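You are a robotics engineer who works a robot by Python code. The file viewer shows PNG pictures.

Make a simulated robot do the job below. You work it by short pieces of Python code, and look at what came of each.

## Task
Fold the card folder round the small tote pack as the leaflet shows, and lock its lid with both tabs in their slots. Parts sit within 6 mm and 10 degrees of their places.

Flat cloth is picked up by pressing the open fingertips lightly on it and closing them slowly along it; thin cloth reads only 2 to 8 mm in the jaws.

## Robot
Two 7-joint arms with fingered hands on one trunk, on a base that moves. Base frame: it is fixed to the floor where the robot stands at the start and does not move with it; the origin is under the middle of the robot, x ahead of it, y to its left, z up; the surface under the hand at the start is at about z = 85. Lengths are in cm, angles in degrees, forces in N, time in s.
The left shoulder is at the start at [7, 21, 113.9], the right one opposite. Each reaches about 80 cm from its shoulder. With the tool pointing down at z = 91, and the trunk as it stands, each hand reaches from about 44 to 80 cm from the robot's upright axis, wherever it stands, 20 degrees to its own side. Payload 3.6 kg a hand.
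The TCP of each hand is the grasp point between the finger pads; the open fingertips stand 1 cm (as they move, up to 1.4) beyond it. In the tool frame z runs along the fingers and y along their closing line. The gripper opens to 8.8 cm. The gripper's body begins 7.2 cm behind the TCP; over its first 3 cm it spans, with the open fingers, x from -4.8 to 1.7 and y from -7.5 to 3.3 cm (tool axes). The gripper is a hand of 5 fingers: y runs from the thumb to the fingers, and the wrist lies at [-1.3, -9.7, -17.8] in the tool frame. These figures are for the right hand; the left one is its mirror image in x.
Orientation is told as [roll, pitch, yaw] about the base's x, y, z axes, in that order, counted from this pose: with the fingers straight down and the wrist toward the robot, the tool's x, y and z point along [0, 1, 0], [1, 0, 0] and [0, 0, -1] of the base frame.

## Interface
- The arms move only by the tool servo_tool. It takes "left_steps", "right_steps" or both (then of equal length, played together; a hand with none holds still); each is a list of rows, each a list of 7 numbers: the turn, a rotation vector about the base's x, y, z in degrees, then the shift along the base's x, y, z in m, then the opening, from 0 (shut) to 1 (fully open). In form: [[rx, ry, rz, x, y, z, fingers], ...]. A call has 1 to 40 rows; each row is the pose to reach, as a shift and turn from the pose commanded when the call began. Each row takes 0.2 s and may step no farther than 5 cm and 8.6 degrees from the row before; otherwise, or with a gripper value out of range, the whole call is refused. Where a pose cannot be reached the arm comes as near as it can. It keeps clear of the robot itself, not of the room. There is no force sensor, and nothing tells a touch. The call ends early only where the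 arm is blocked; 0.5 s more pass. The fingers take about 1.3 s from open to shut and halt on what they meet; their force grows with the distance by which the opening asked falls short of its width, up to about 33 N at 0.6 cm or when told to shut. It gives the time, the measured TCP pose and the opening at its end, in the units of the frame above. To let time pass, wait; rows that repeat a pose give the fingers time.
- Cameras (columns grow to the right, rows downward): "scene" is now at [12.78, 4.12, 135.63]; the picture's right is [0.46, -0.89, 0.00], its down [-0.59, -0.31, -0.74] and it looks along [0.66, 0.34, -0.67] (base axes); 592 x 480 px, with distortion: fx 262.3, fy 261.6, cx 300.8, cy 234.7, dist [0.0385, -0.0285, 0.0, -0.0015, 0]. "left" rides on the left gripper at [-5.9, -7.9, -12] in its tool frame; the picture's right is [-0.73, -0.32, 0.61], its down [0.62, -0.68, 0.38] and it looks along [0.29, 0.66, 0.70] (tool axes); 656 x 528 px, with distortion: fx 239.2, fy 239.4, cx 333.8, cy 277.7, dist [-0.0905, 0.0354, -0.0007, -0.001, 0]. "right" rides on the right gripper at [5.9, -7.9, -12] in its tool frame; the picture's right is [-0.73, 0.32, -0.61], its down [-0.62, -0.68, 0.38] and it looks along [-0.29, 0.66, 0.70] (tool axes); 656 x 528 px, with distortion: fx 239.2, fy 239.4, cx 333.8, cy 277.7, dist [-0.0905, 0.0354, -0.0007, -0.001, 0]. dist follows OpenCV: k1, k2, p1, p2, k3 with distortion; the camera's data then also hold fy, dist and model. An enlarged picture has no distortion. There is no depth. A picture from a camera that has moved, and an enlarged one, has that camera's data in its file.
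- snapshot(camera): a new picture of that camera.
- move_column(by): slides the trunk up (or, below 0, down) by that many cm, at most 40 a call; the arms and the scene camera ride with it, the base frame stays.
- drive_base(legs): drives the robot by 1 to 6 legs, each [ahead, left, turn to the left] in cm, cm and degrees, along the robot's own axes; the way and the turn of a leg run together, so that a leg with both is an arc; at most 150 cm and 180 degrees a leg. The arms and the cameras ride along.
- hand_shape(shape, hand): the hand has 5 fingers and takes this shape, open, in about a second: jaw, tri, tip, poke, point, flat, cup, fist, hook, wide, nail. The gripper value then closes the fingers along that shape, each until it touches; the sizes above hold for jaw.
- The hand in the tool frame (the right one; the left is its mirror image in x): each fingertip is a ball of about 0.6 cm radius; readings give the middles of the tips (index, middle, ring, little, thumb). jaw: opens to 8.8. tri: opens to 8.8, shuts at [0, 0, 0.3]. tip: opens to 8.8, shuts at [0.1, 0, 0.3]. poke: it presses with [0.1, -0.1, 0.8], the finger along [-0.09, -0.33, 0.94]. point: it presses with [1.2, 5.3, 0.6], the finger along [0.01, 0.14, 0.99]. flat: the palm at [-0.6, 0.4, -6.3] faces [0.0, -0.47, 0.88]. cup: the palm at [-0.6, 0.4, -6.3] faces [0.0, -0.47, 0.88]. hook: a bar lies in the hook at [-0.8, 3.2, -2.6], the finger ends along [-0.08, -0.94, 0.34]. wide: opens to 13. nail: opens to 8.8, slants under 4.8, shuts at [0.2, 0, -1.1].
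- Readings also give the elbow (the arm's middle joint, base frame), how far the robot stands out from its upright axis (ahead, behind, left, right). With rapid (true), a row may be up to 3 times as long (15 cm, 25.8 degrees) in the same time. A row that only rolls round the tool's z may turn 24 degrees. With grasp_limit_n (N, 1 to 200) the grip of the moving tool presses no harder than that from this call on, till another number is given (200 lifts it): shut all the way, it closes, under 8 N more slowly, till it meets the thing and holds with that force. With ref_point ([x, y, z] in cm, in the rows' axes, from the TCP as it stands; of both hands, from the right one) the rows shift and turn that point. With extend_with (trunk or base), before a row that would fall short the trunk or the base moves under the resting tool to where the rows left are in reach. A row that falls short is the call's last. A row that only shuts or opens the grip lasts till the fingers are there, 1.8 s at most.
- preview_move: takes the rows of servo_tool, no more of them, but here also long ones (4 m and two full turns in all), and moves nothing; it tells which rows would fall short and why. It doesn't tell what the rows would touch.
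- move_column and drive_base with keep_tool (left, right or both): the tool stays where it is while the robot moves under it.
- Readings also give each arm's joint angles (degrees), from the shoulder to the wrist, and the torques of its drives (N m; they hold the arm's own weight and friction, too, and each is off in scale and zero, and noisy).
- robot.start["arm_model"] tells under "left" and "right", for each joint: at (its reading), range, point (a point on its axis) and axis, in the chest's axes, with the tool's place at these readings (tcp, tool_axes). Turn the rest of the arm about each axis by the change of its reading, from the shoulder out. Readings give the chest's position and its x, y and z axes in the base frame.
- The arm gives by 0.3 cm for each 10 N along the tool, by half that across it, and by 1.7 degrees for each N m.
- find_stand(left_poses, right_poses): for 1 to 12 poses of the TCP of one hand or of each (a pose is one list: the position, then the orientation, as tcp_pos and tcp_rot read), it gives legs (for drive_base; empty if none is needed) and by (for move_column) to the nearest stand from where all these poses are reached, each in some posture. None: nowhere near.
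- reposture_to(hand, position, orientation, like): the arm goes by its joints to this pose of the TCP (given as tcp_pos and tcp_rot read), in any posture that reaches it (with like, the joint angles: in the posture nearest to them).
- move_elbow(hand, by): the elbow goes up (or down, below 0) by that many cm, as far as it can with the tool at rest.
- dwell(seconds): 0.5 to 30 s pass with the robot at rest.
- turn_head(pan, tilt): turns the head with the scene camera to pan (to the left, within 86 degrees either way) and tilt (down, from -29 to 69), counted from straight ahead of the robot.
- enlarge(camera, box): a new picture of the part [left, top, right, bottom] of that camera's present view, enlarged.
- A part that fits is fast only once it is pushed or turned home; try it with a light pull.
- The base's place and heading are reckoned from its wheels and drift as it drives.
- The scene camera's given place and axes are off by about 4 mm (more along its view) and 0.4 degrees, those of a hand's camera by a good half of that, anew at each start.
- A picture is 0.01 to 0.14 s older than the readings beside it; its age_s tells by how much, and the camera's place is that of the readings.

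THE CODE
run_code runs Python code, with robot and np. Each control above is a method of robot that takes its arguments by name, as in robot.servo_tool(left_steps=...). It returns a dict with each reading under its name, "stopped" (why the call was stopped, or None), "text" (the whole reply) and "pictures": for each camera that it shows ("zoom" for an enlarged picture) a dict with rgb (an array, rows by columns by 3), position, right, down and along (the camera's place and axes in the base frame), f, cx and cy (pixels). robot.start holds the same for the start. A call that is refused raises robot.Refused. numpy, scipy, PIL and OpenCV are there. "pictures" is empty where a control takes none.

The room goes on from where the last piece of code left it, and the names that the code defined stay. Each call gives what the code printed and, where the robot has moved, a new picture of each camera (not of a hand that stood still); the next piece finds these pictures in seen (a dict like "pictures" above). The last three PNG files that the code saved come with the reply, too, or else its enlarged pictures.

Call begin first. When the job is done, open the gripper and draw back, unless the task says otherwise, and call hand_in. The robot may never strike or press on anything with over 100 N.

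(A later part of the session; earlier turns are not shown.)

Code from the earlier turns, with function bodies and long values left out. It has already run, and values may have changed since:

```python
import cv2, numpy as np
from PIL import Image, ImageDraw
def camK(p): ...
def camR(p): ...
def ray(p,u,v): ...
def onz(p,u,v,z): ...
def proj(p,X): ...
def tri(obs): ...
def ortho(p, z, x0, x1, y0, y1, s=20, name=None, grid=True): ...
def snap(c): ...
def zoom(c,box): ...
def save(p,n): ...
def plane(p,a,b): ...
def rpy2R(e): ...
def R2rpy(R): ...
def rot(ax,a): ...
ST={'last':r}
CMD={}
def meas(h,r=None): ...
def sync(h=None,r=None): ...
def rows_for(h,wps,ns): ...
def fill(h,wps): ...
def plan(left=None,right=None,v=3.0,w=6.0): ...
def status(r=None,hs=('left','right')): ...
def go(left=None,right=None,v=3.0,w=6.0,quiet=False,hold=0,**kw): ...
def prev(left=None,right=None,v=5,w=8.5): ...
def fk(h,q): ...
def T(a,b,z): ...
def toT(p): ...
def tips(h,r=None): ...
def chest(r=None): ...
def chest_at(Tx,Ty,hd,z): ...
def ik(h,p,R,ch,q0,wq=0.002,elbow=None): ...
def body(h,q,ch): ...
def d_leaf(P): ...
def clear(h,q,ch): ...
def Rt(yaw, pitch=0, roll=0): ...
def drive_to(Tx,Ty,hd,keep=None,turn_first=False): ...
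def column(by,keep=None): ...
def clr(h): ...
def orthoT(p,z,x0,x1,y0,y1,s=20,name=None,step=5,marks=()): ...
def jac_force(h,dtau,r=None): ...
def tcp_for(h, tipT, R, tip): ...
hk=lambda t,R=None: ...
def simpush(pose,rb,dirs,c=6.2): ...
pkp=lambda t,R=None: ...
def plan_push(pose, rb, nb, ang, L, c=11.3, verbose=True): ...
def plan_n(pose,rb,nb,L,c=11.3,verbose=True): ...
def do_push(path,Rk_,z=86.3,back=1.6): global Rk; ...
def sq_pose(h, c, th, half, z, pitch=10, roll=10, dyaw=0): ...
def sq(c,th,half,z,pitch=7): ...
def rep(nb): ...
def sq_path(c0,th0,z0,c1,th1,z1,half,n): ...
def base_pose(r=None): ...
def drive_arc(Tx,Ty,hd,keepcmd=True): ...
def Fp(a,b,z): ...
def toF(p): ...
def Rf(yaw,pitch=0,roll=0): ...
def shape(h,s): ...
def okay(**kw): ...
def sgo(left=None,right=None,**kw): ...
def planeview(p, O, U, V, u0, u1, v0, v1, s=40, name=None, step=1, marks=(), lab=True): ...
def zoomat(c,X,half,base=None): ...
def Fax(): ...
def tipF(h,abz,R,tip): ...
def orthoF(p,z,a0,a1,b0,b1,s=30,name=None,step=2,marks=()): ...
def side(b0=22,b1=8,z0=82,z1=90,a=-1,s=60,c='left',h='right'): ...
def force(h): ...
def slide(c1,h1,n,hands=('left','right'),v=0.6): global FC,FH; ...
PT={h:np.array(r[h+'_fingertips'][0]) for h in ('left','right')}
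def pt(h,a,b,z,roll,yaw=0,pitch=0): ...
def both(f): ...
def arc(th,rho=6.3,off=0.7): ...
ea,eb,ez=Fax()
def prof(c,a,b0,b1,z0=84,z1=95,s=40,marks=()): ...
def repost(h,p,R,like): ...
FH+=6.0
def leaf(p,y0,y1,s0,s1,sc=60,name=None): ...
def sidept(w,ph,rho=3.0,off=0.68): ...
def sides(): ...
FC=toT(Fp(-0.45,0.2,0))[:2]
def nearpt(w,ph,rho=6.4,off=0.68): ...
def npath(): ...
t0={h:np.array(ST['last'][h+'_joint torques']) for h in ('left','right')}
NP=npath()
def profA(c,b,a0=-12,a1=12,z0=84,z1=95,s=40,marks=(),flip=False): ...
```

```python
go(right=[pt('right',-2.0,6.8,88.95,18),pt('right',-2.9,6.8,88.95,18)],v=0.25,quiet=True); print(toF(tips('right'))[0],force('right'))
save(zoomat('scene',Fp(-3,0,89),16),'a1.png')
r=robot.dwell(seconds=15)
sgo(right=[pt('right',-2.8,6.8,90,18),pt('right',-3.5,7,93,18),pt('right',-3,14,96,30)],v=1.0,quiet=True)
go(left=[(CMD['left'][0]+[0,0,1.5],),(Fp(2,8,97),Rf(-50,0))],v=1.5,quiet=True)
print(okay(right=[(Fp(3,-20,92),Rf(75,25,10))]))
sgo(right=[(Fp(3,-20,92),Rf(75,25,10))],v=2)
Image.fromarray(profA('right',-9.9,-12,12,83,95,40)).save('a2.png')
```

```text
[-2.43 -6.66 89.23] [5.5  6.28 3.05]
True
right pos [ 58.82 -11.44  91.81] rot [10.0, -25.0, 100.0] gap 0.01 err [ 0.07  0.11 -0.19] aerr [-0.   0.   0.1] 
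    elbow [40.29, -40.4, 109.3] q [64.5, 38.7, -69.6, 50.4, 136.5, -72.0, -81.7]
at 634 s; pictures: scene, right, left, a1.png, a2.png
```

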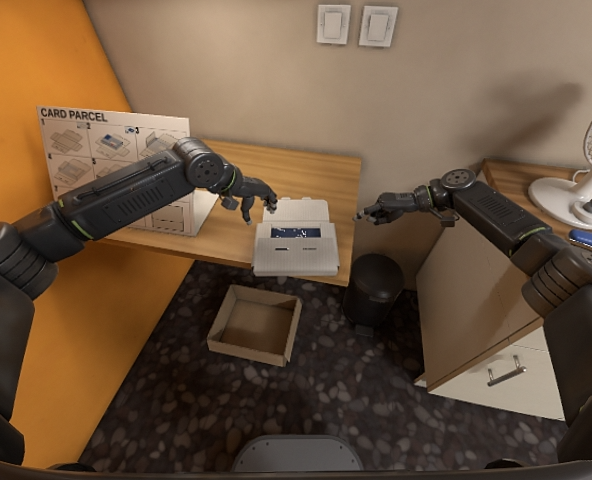

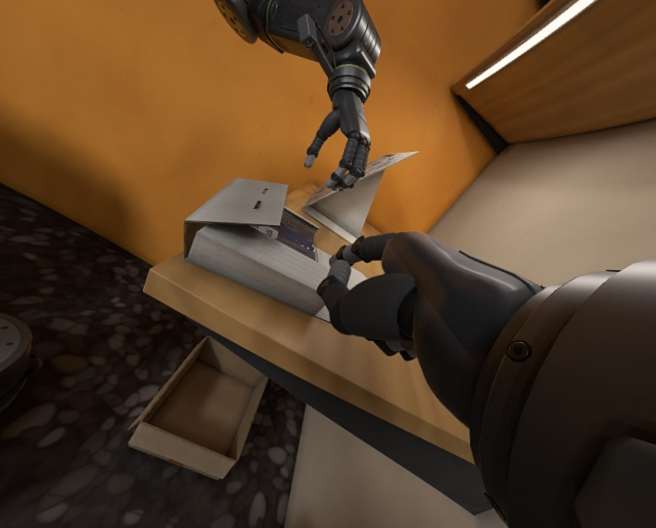

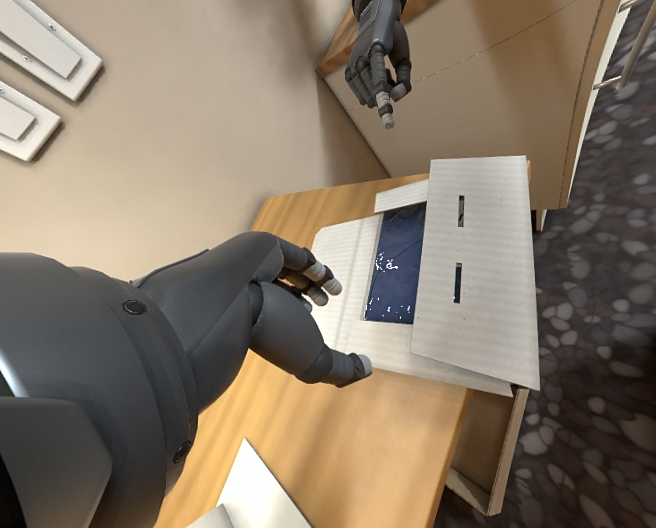

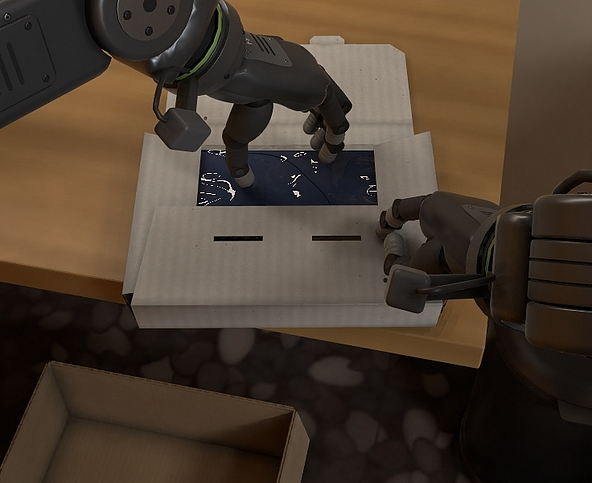

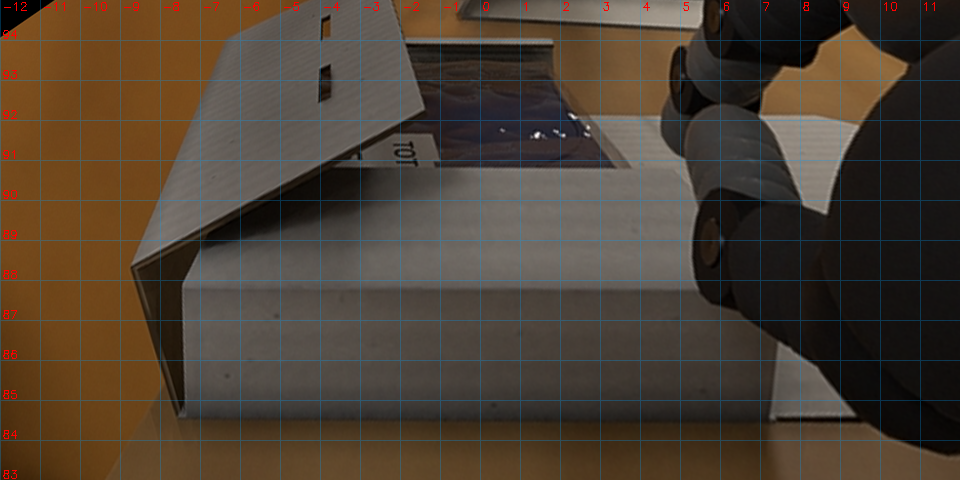

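```python
sgo(left=[(Fp(4.0,0,95),Rf(-65,0)),(Fp(4.0,0,89.6),)],right=[pt('right',-4,14,96,30)]*2,v=2,quiet=True)
t0={h:np.array(ST['last'][h+'_joint torques']) for h in ('left','right')}
go(left=[(Fp(4.0,0,88.55),)],v=0.4,quiet=True); print(force('left'))
def np2(w,ph,extra=0,rho=4.2):
    a,z_=nearpt(w,ph,rho); return pt('right',a,6.5,z_-extra,15)
print([np.round(nearpt(*x,4.2),2) for x in [(73,153),(73,165),(72,178),(65,177),(58,174),(52,170)]])
sgo(right=[pt('right',-5.1,6.5,94,15),np2(73,148)],v=2,quiet=True)
sgo(right=[np2(73,165),np2(72,178,0.2),np2(64,177,0.4),np2(56,173,0.5),np2(48,168,0.6)],v=0.3); print(toF(tips('right'))[0],force('left'))
save(zoomat('scene',Fp(-3,0,89),16),'a1.png')
Image.fromarray(profA('left',9.9,-13,3,83,94,50,flip=True)).save('a2.png')
```

```text
[1.31 1.12 9.65]
[array([-4.96, 91.39]), array([-4.51, 90.62]), array([-4.28, 89.69]), array([-4.74, 89.58]), array([-5.21, 89.57]), array([-5.63, 89.62])]
right pos [40.89 -6.11 88.75] rot [15.4, -0.7, 25.1] gap 0.01 err [0.14 0.16 0.07] aerr [ 0.66 -0.47  0.2 ] 
    elbow [40.74, -43.4, 112.74] q [76.0, 45.3, -103.0, 125.7, 27.7, -64.1, 102.4]
[-5.38 -6.38 89.23] [-0.35 -0.8   9.51]
at 646 s; pictures: scene, right, left, a1.png, a2.png
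```

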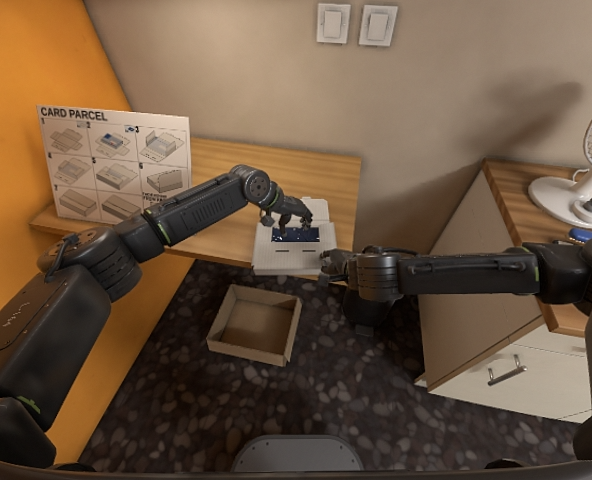

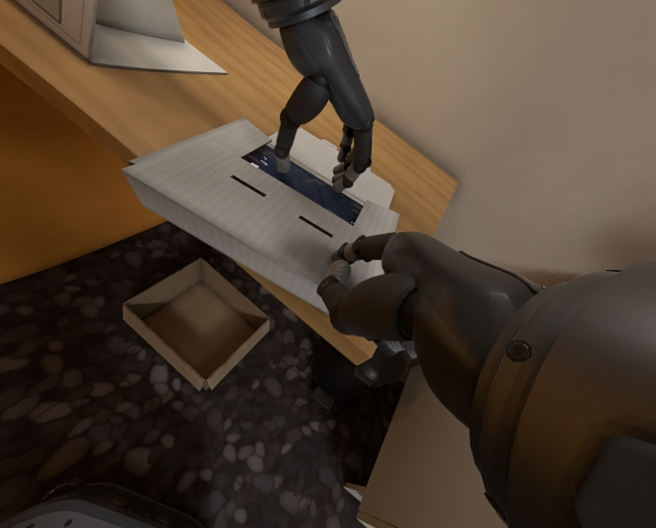

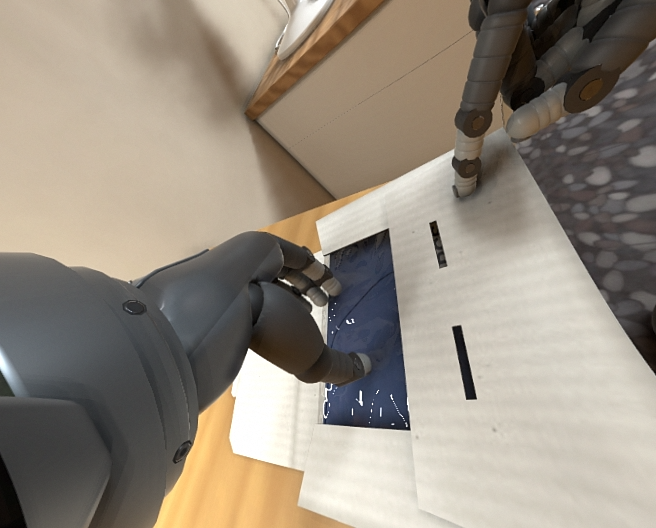

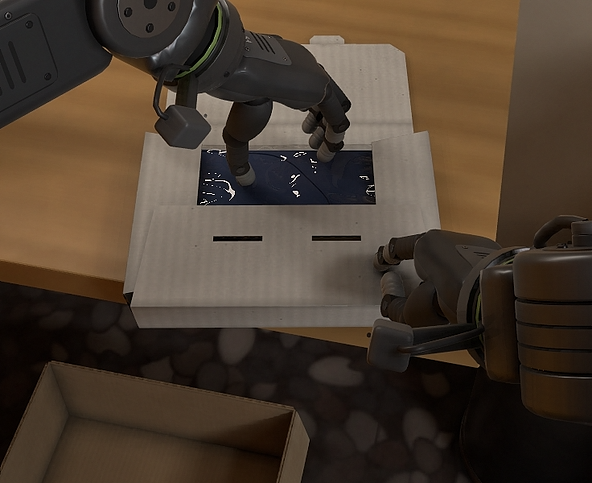

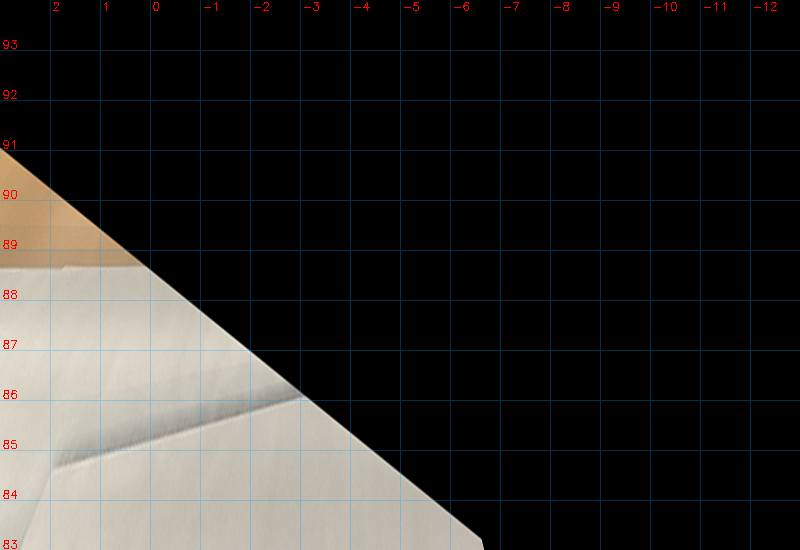

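```python
tl=toF(tips('left')); print(tl[[1,4]])
piv=tips('left')[1]; p0,Rl0,g0=CMD['left']
ft0=np.array(ST['last']['left_fingertips'][1]); ctip=p0+Rl0@ft0
def lw(yaw,g):
    R=Rf(yaw,0); tipv=ft0+np.array([0,(g-0.55)*4.4,0]); return (ctip-R@tipv+[0,0,0.1],R,g)
go(left=[lw(-55,0.6),lw(-48,0.66)],v=0.3,w=2,quiet=True); print(toF(tips('left'))[[1,4]])
go(left=[lw(-42,0.70),lw(-37,0.74)],right=[pt('right',-6.0,6.5,89.1,15),pt('right',-6.3,6.5,89.15,15)],v=0.2,w=1.5,quiet=True); print(toF(tips('left'))[[1,4]],toF(tips('right'))[0])
save(zoomat('scene',Fp(-3,0,89),16),'a1.png')
```

```text
[[ 6.15 -2.54 88.67]
 [ 2.75  2.48 88.62]]
[[ 6.27 -2.8  88.79]
 [ 0.82  2.26 88.77]]
[[ 5.91 -2.35 88.62]
 [ 0.26  0.92 88.78]] [-6.19 -6.45 89.43]
at 651 s; pictures: scene, right, left, a1.png
```

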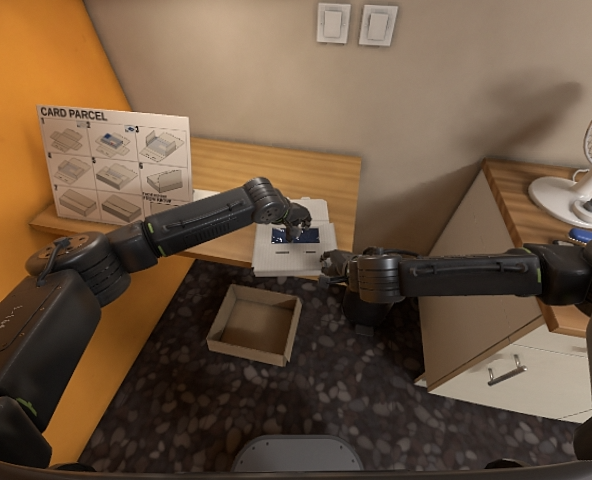

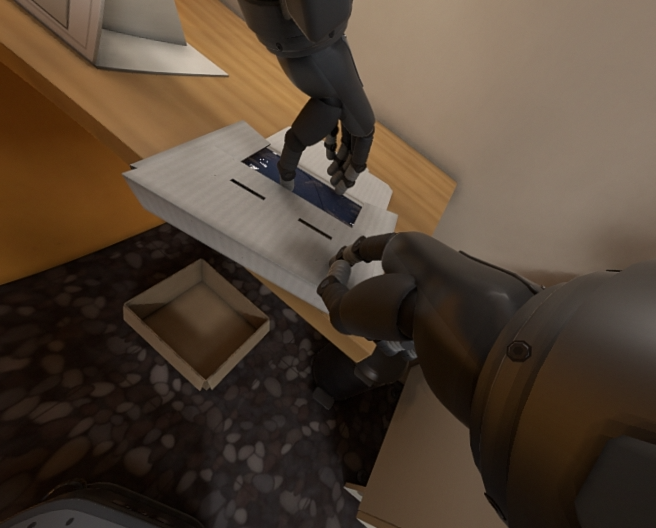

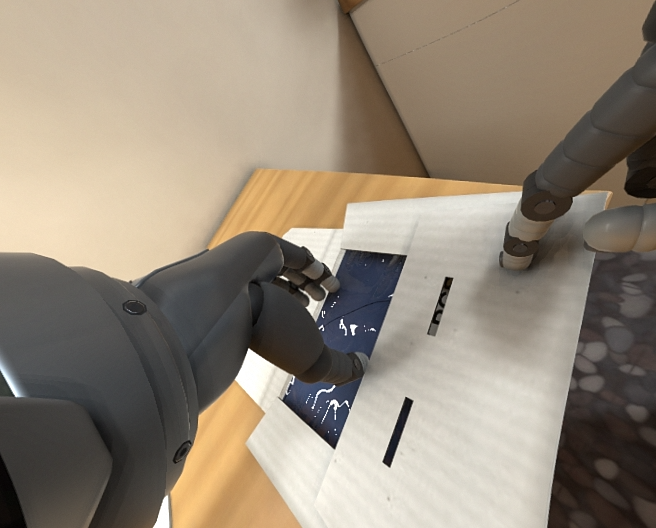

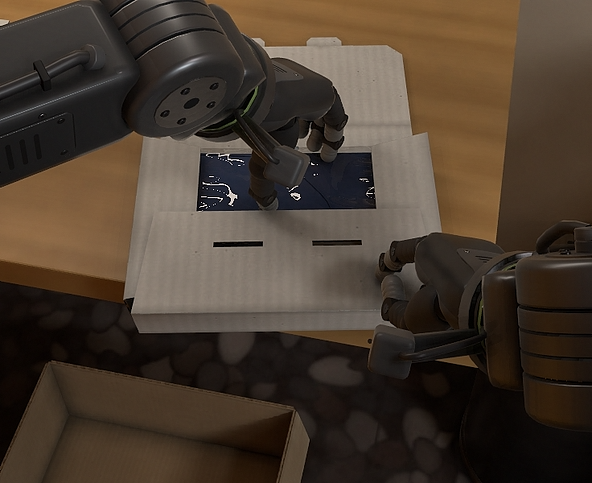

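```python
r=robot.dwell(seconds=6)
go(left=[(CMD['left'][0]+Fp(0.8,0,0.3)-Fp(0,0,0),None,0.4),(CMD['left'][0]+Fp(2,0,7)-Fp(0,0,0),),(Fp(0,14,98),Rf(-15,0,-20))],right=[pt('right',-6.3,6.5,89.5,15),pt('right',-6,7,94,15),pt('right',-3,15,97,30)],v=1.2,quiet=True)
shape('left','point')
sgo(left=[pt('left',-3,15,97,30)],v=2,quiet=True)
Ps=zoomat('scene',Fp(3,0,85),22); Pl=snap('left'); Pr=snap('right')
Image.fromarray(np.hstack([orthoF(p,85.2,-13,26,-20,14,15) for p in (Pl,Pr,Ps)])).save('o1.png'); print(FC,FH)
```

```text
[47.71 -4.27] 13.4
at 665 s; pictures: scene, right, left, o1.png
```

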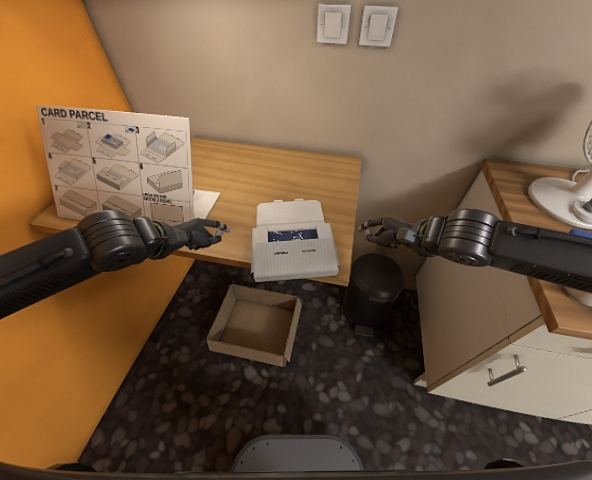

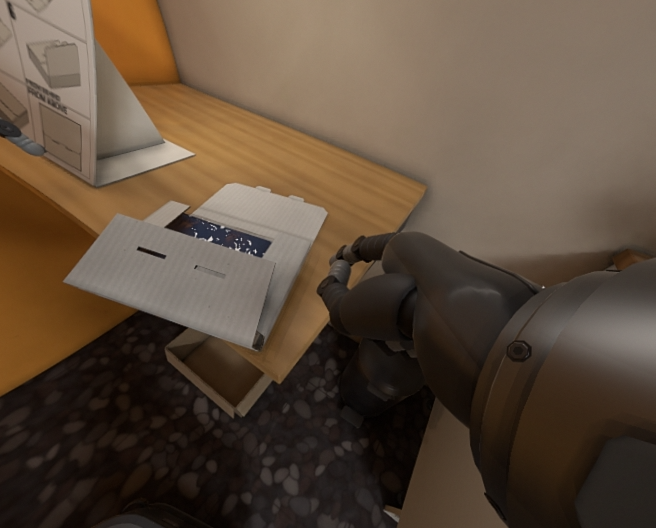

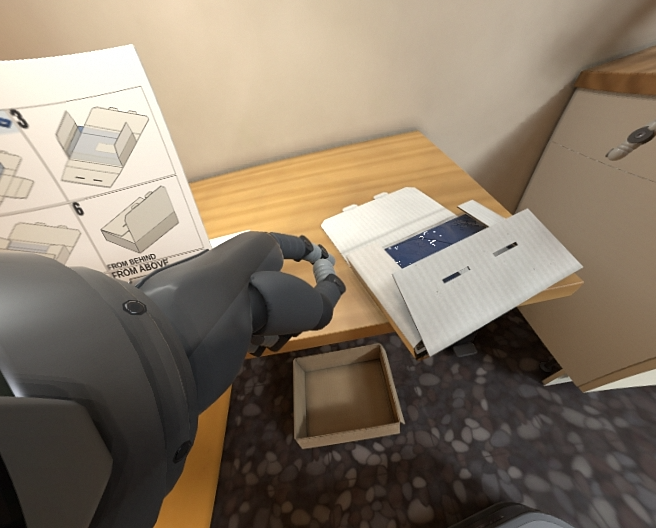

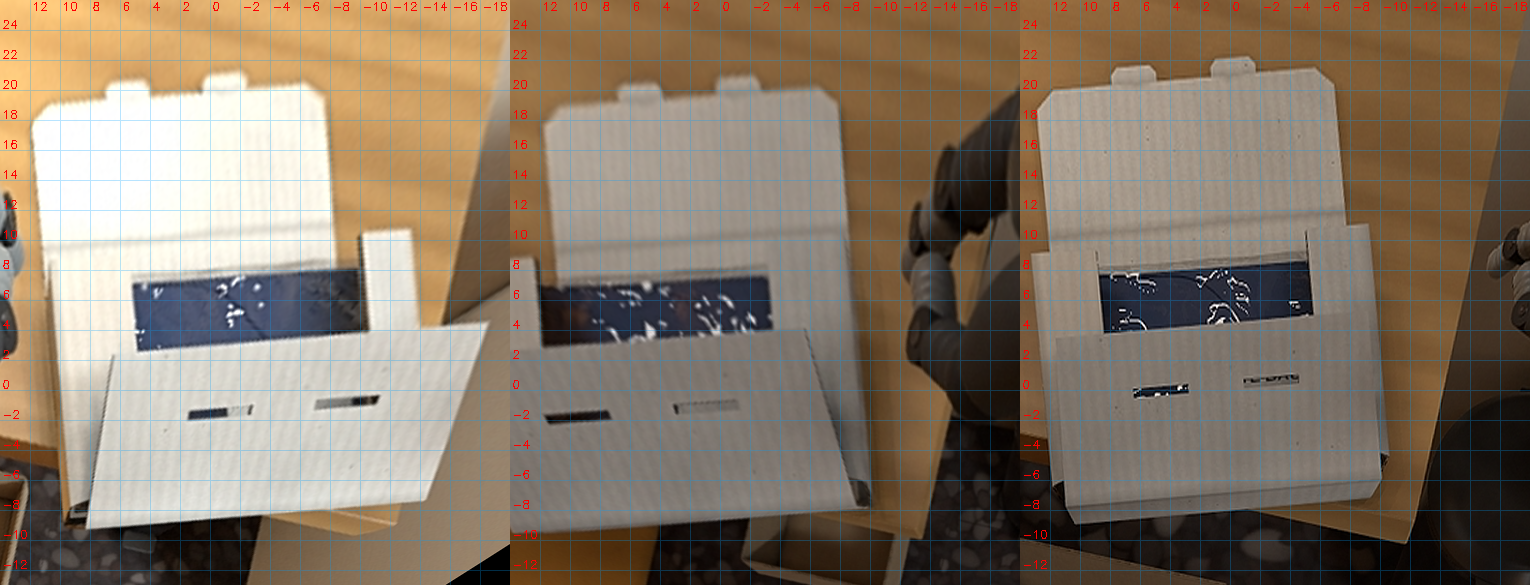

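```python
FC=toT(Fp(-0.8,0.3,0))[:2]; FH+=5.0
sgo(**both(lambda h:[pt(h,0.5,13.5,92,28),pt(h,0.5,12.3,87.2,28)]),v=2,quiet=True)
go(**both(lambda h:[pt(h,0.5,10.1,87.2,28)]),v=0.35,quiet=True); print(toF(tips('left'))[0],toF(tips('right'))[0])
slide((54,-8),-12,24,v=1.0); print(toF(tips('left'))[0],toF(tips('right'))[0]); print(clr('left'))
save(zoomat('scene',Fp(3,0,87),22),'a1.png')
```

```text
[ 0.36 10.3  87.15] [  0.68 -10.48  87.05]
left pos [49.84 14.19 86.64] rot [-28.0, 0.1, 0.1] gap 0.01 err [ 0.02  0.14 -0.04] aerr [0.  0.1 0.6] 
    elbow [10.91, 26.08, 106.94] q [62.0, 31.3, -73.8, 68.1, 90.9, -41.2, 7.9]
right pos [49.74 -8.2  86.53] rot [27.8, 0.0, -1.1] gap 0.01 err [ 0.04 -0.03 -0.12] aerr [-0.2  0.  -0.6] 
    elbow [38.32, -46.27, 108.5] q [60.7, 49.3, -88.8, 115.0, 18.7, -62.7, 118.6]
[ 0.55 10.18 87.15] [  0.5  -10.2   87.07]
[ 9.22 38.11 12.12]
at 675 s; pictures: scene, right, left, a1.png
```

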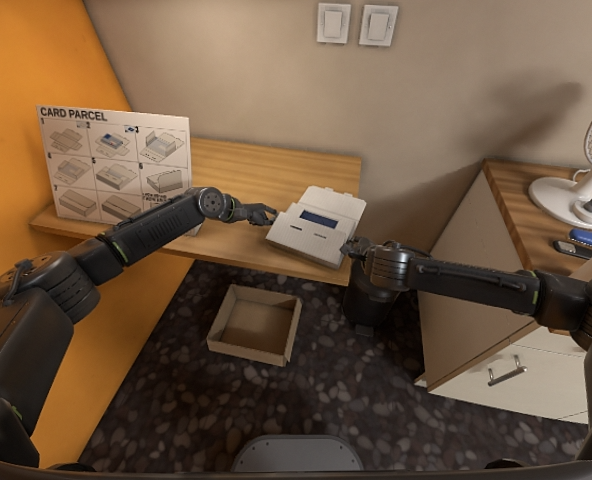

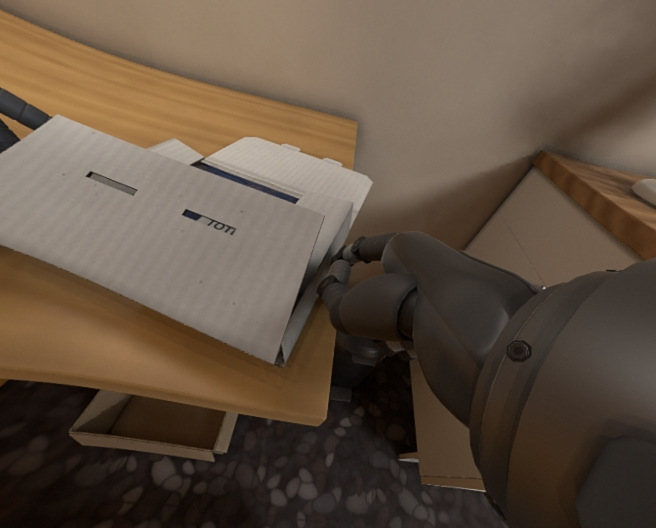

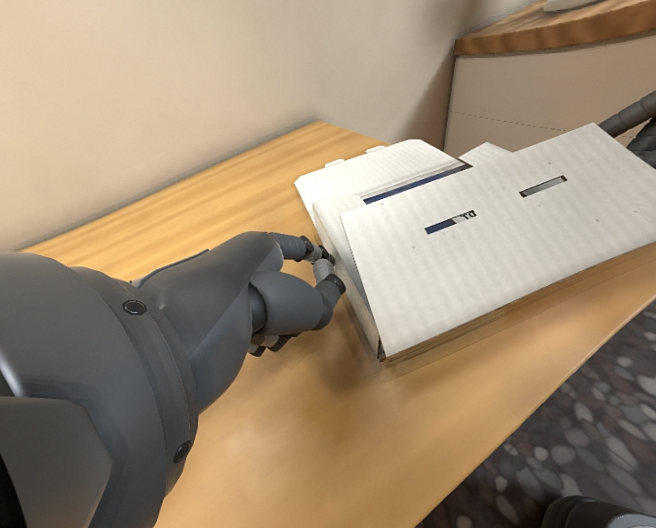

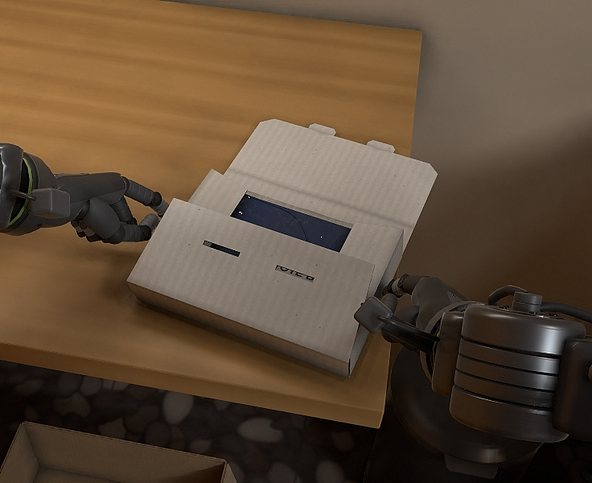

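```python
go(**both(lambda h:[pt(h,0.5,11.2,87.2,28),pt(h,0.5,12.5,87.2,28)]),v=0.35,quiet=True)
sgo(**both(lambda h:[pt(h,0,13.5,92,28),pt(h,0,14,98,28)]),v=2,quiet=True)
b=toT(Fp(-51,0,0)); r=drive_to(b[0],b[1],FH,keep='both'); status()
Ps=zoomat('scene',Fp(3,0,85),22); Pl=snap('left'); Pr=snap('right')
Image.fromarray(np.hstack([orthoF(p,85.2,-13,26,-20,14,15) for p in (Pl,Pr,Ps)])).save('o1.png')
```

```text
drive None [ 0.41 -3.31  0.  ] 12.899999999999999
left pos [49.46 18.21 97.46] rot [-28.0, 0.1, -0.5] gap 8.05 err [0. 0. 0.] aerr [0. 0. 0.] 
    elbow [14.95, 43.8, 111.48] q [70.9, 36.1, -77.4, 101.1, 69.6, -49.0, 49.2]
right pos [ 49.12 -11.76  97.33] rot [27.9, 0.1, -0.3] gap 8.05 err [0. 0. 0.] aerr [0. 0. 0.] 
    elbow [28.71, -47.58, 119.97] q [65.0, 95.5, -84.0, 143.5, 35.7, -48.3, 103.9]
at 683 s; pictures: scene, right, left, o1.png
```

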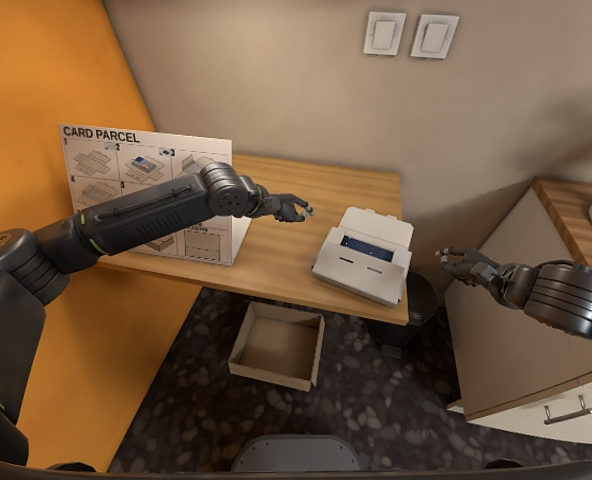

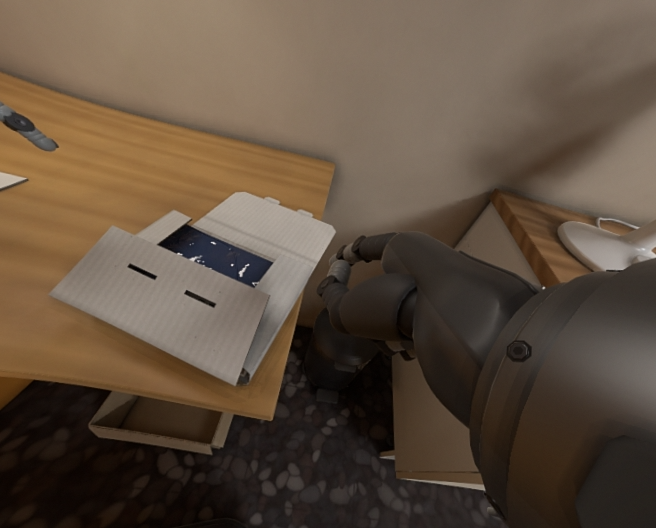

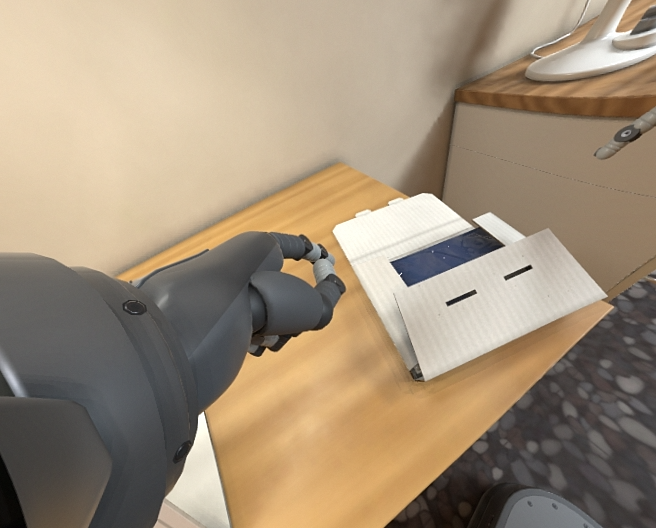

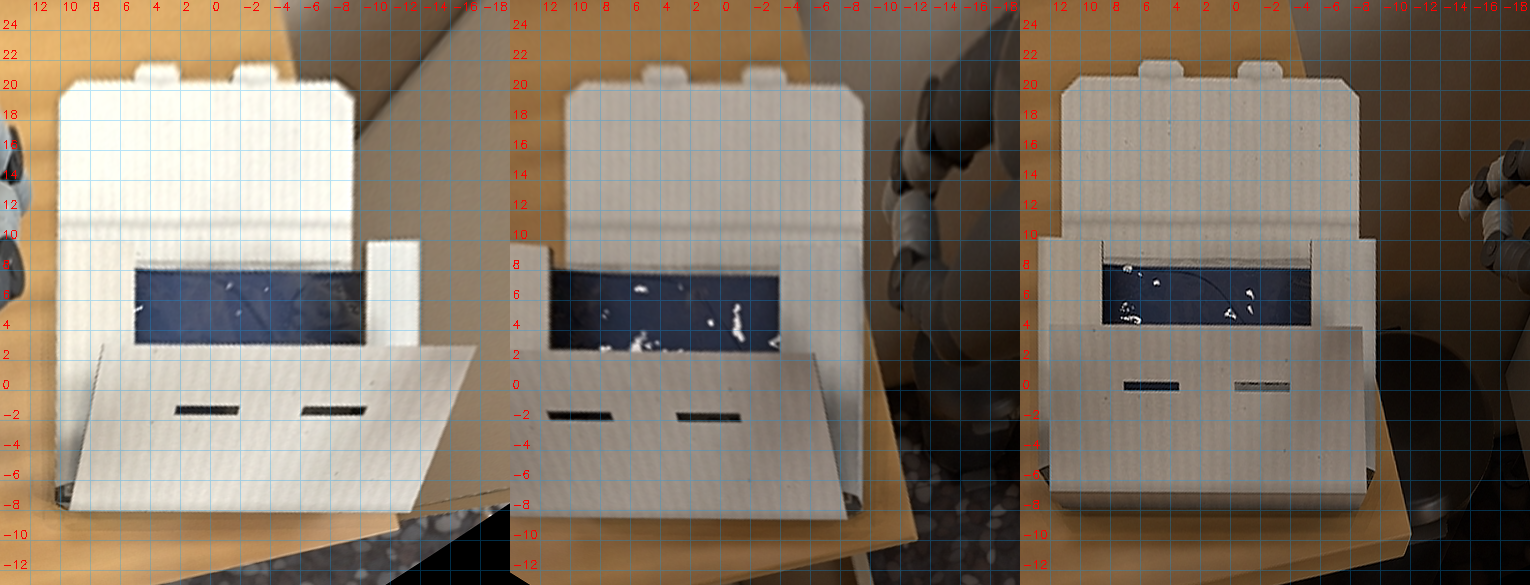

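```python
FC=toT(Fp(-0.4,0.35,0))[:2]; FH-=0.4
b=toT(Fp(-50,0,0)); r=drive_to(b[0],b[1],FH,keep='both',turn_first=True); status(); print(clr('left'))
def farpt(w,ph,rho=7.6,off=0.68):
    w=np.radians(w);ph=np.radians(ph)
    return (7.25+4.1*np.cos(w)+rho*np.cos(ph)+off*np.sin(ph)), 85.15+4.1*np.sin(w)+rho*np.sin(ph)-off*np.cos(ph)
def fp2(w,ph,ro,yaw=0,b=8.0,rho=7.6):
    a,z_=farpt(w,ph,rho); return pt('right',a,b,z_,ro,yaw)
for yaw in (0,25,45):
    print(yaw,okay(right=[pt('right',14,15,94,50,-yaw),pt('right',18.9,13.5,89,70,-yaw),pt('right',18.9,13,83.4,70,-yaw),pt('right',18.9,8,83.4,70,-yaw)]+[fp2(w,w+12,70-w/6,-yaw) for w in range(0,81,10)]))
```

```text
drive None [4.58 3.31 0.  ] -12.2
left pos [49.39 17.85 97.51] rot [-28.2, -0.2, -0.8] gap 8.05 err [0. 0. 0.] aerr [0. 0. 0.] 
    elbow [23.83, 52.23, 113.35] q [60.1, 68.4, -71.8, 132.5, 48.3, -52.1, 81.4]
right pos [ 49.02 -12.16  97.31] rot [28.0, 0.0, -0.5] gap 8.05 err [0. 0. 0.] aerr [0. 0. 0.] 
    elbow [22.55, -45.18, 115.41] q [69.6, 70.6, -82.6, 132.2, 49.1, -48.1, 82.7]
[ 8.9  37.92 22.22]
0 True
right hand would fall short: row 6, 7, 8, 9, 10, 11, 12, 13 (row 6: the arm is stretched; short by 0.5 cm and 1.0 degrees; another posture of the arm reaches the last pose; with extend_with the robot looks for a place from which the rows are in reach)
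right fingertips at the last pose, as now bent (base frame): [[62.3, -4.8, 96.8], [59.1, -11.8, 97.8], [59.4, -12.8, 97.0], [59.7, -13.6, 96.3], [60.7, -7.4, 98.4]]
25 False
right hand would fall short: row 6, 7, 8, 9, 10, 11, 12, 13, 14, 15, 16, 17, 18 (row 6: joint 5, 6 at its end (1 is at the shoulder); short by 0.9 cm and 3.0 degrees; another posture of the arm reaches the last pose; with extend_with the robot looks for a place from which the rows are in reach)
right fingertips at the last pose, as now bent (base frame): [[62.4, -4.8, 96.8], [61.7, -12.4, 97.8], [62.3, -13.3, 97.0], [62.9, -14.0, 96.3], [61.7, -7.8, 98.4]]
45 False
at 690 s; pictures: scene, left
```

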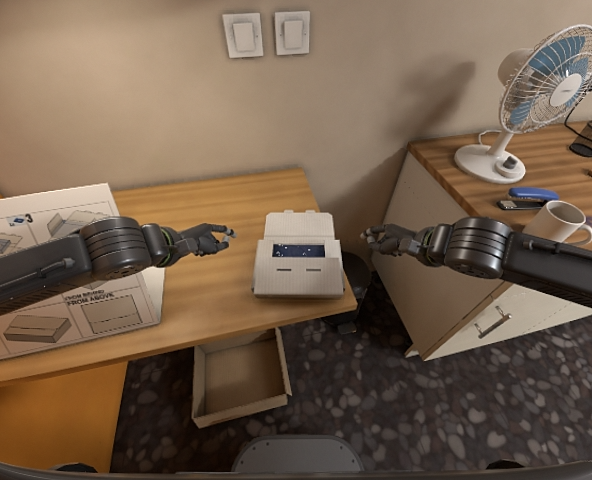

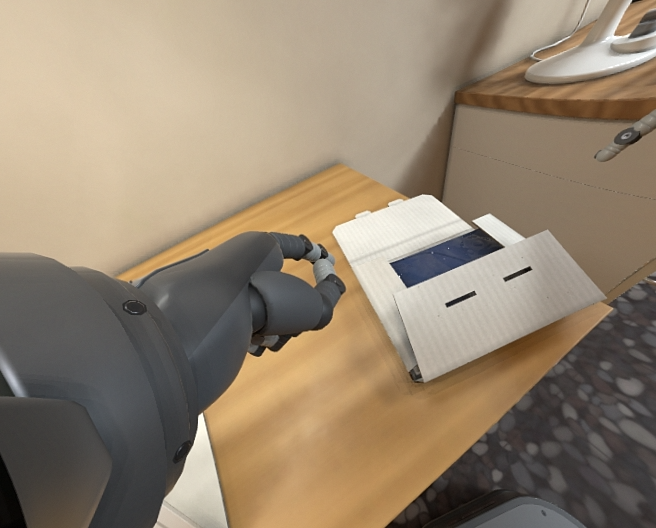

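```python
r=shape('right','poke'); PT['right']=np.array(r['right_fingertips'][0]); print(PT)
Pl=snap('left'); Ps=zoomat('scene',Fp(3,0,85),22)
Image.fromarray(np.hstack([orthoF(p,85.2,-13,26,-20,14,15) for p in (Pl,Ps)])).save('o1.png')
sgo(left=[pt('left',-3,7,95,20),pt('left',-2.6,6.6,92.8,20),pt('left',-1.6,6.6,90.8,20),pt('left',-1.2,6.6,89.9,20)],v=0.8,quiet=True)
t0={h:np.array(ST['last'][h+'_joint torques']) for h in ('left','right')}
for zz in (89.5,89.2,88.95):
    go(left=[pt('left',-1.2,6.6,zz,20)],quiet=True); print(zz,toF(tips('left'))[0],force('left'))
sgo(right=[pt('right',14,15,94,50),pt('right',18.6,13.5,89,68),pt('right',18.6,12.5,83.5,68)],v=2)
print(okay(right=[pt('right',18.6,8.4,83.5,68)]+[fp2(w,w+12,68-w/8,0,8.4,7.3) for w in range(0,81,10)]))
```

```text
{'left': array([-1.11,  5.29,  0.  ]), 'right': array([0.03, 1.01, 0.55])}
89.5 [-1.09  6.49 89.65] [ 1.12 -0.96 -0.13]
89.2 [-1.19  6.5  89.43] [ 1.49 -2.04  1.61]
88.95 [-0.94  6.49 89.41] [-0.33  0.07  5.46]
right pos [71.56 -9.82 83.62] rot [68.0, 0.1, -0.7] gap 0.01 err [ 0.06  0.2  -0.06] aerr [0.  0.1 0.2] 
    elbow [35.6, -23.87, 102.73] q [52.1, 15.2, -43.0, 20.0, 132.6, -49.1, -30.0]
True
at 702 s; pictures: scene, right, left, o1.png
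```

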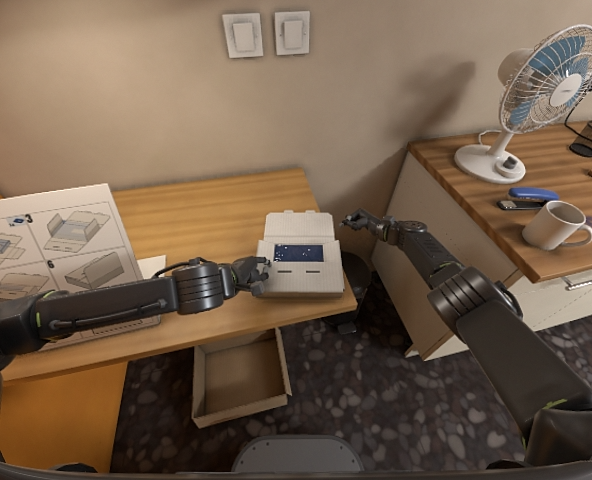

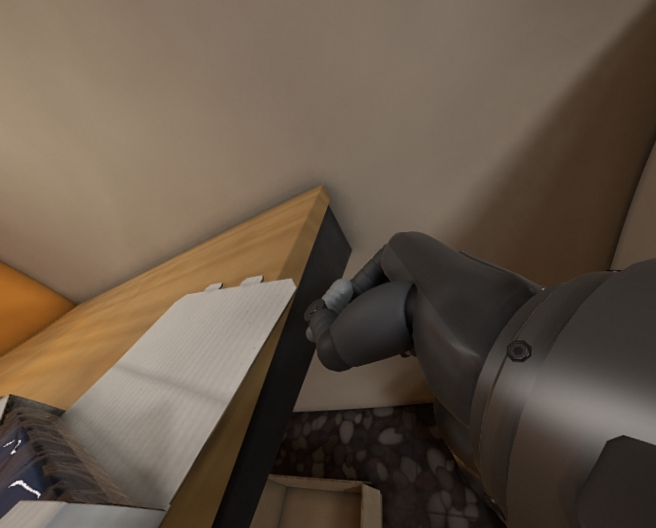

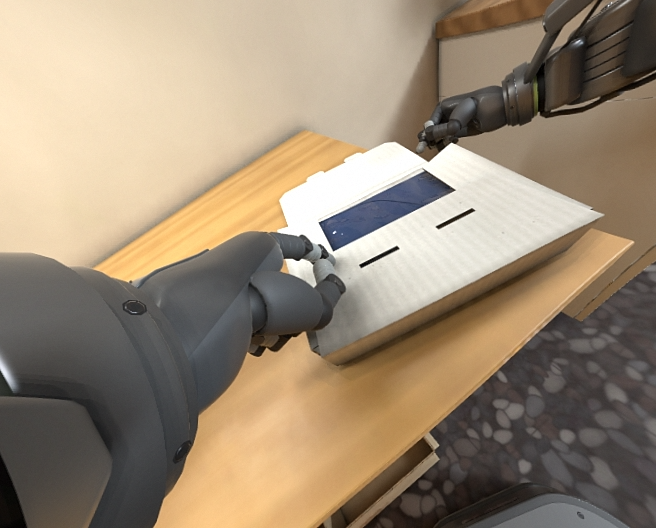

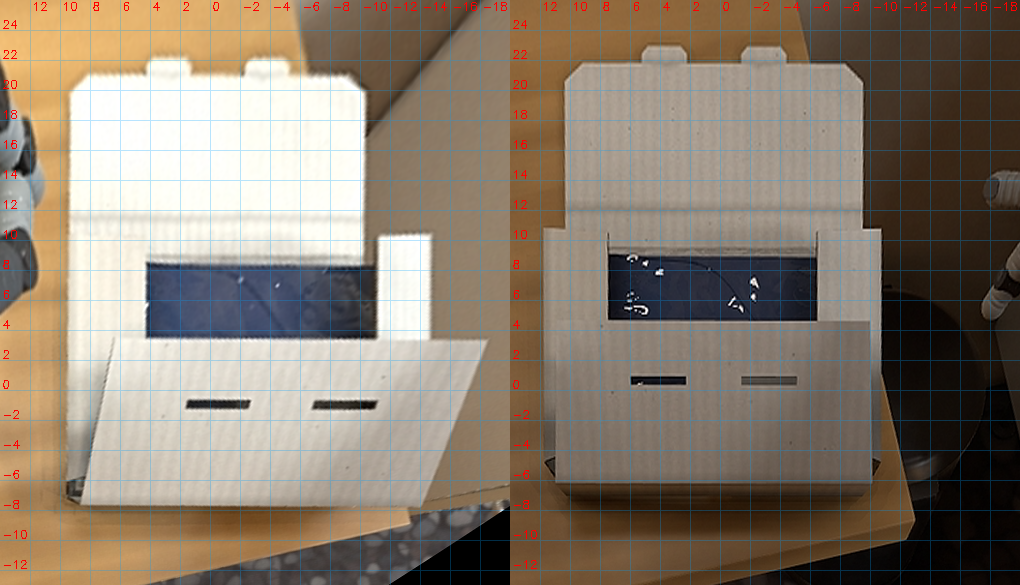

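```python
FC=toT(Fp(0,-0.25,0))[:2]
sgo(right=[pt('right',18.6,8.4,83.5,68)],v=0.8,quiet=True)
sgo(right=[fp2(w,w+min(w,12),68-w/8,0,8.4,7.3) for w in list(range(0,81,10))+[86]],v=1.0); print(toF(tips('right'))[0],force('left'))
save(zoomat('scene',Fp(3,0,91),18),'a1.png')
```

```text
right pos [60.15 -5.77 96.85] rot [57.4, 0.2, -0.8] gap 0.01 err [-0.    0.17  0.01] aerr [0.15 0.2  0.1 ] 
    elbow [29.61, -40.6, 113.14] q [72.2, 54.3, -92.4, 102.1, 68.2, -11.5, 77.4]
[ 7.1  -8.25 96.58] [ 0.59 -1.2   4.46]
at 710 s; pictures: scene, right, a1.png
```

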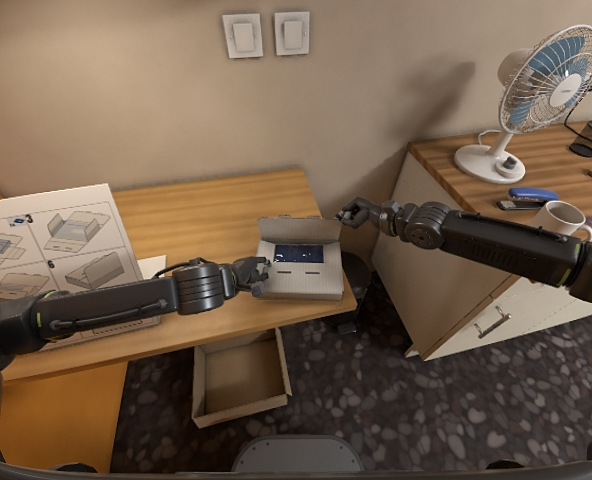

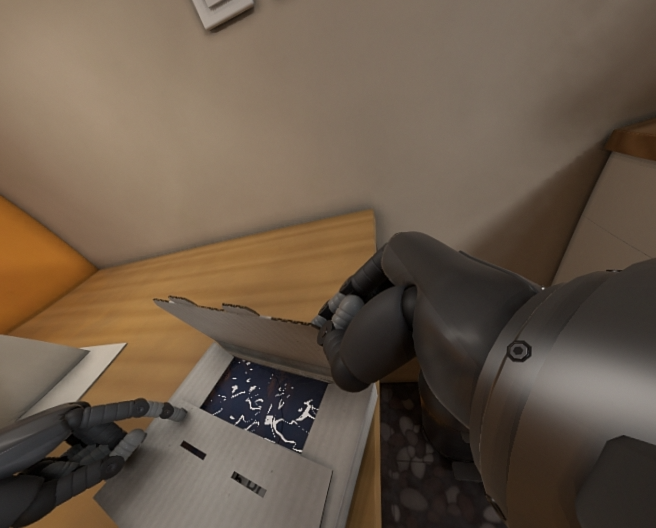

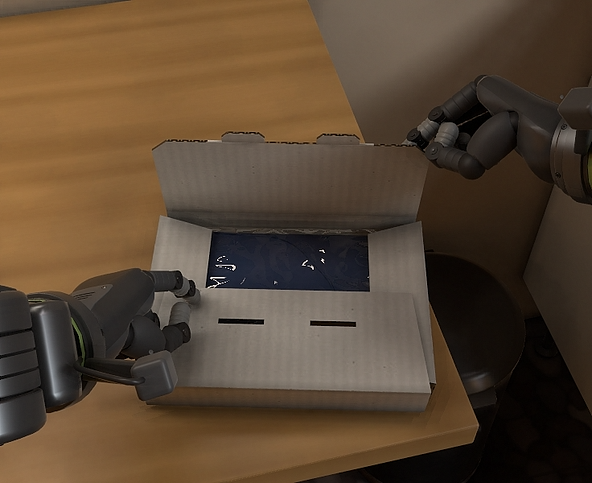

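```python
Zs=zoomat('scene',Fp(6,0,94),12); Zr=zoomat('right',Fp(6,3,94),10); save(Zs,'a1.png'); save(Zr,'a2.png')
```

```text
at 710 s; pictures: a1.png, a2.png
```

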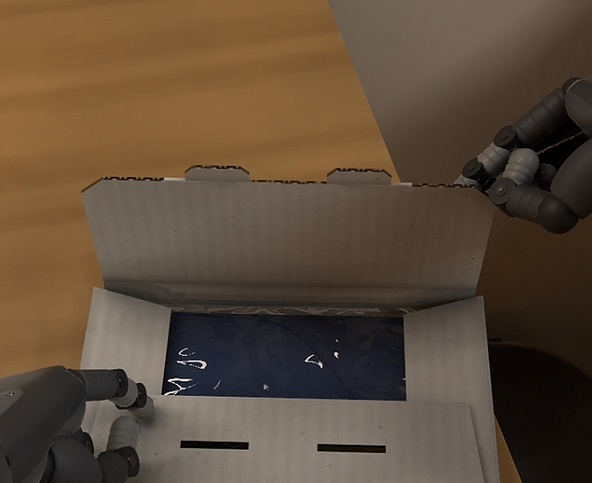

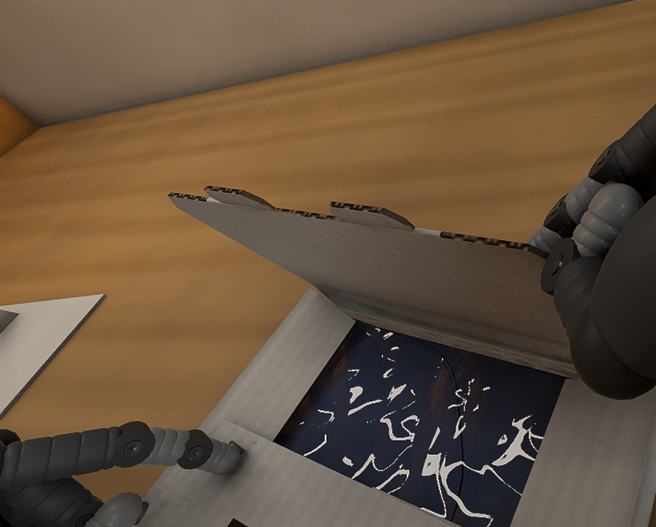

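```python
for n,s_,r_ in [('top L',(103,179),(170,195)),('tabL l',(193,167),(207,188)),('tabL r',(241,168),(243,192)),('tabR l',(336,170),(332,205)),('tabR r',(385,171),(385,211)),('side top far L',(95,288),(311,288))]:
    X,e=tri([(Zs,*s_),(Zr,*r_)]); print(n,toF(X),np.round(e,2))
r=robot.dwell(seconds=3)
go(right=[pt('right',8.6,8.4,96.6,57)],v=0.5,quiet=True)
sgo(left=[pt('left',-1.3,6.6,90.2,20),pt('left',-2.4,6.6,93,20),pt('left',-3,9,97,25),pt('left',2,13,103,35)],v=1.0,quiet=True)
shape('left','jaw')
sgo(left=[(Fp(7.3,10.5,102),Rf(0,0,-40),0.55)],v=2); print(clr('left'))
Zs=zoomat('scene',Fp(6,0,94),12); Zl=zoomat('left',Fp(7,3,96),9); save(Zs,'a1.png'); save(Zl,'a2.png')
```

```text
top L [ 5.7   9.14 98.37] [0.26 0.26]
tabL l [ 5.42  4.84 99.42] [0.26 0.26]
tabL r [ 5.35  2.62 99.43] [0.26 0.26]
tabR l [ 5.29 -1.77 99.31] [0.31 0.31]
tabR r [ 5.24 -4.03 99.31] [0.31 0.31]
side top far L [ 7.34 10.78 88.58] [0.31 0.31]
left pos [ 61.74  13.27 101.95] rot [-39.8, 0.2, -0.8] gap 4.91 err [ 0.17 -0.14 -0.05] aerr [0.2 0.2 0.1] 
    elbow [31.68, 46.57, 112.34] q [67.4, 50.9, -68.6, 105.0, 65.8, -45.7, 68.6]
[ 3.97 26.62 21.24]
at 723 s; pictures: scene, right, left, a1.png, a2.png
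```

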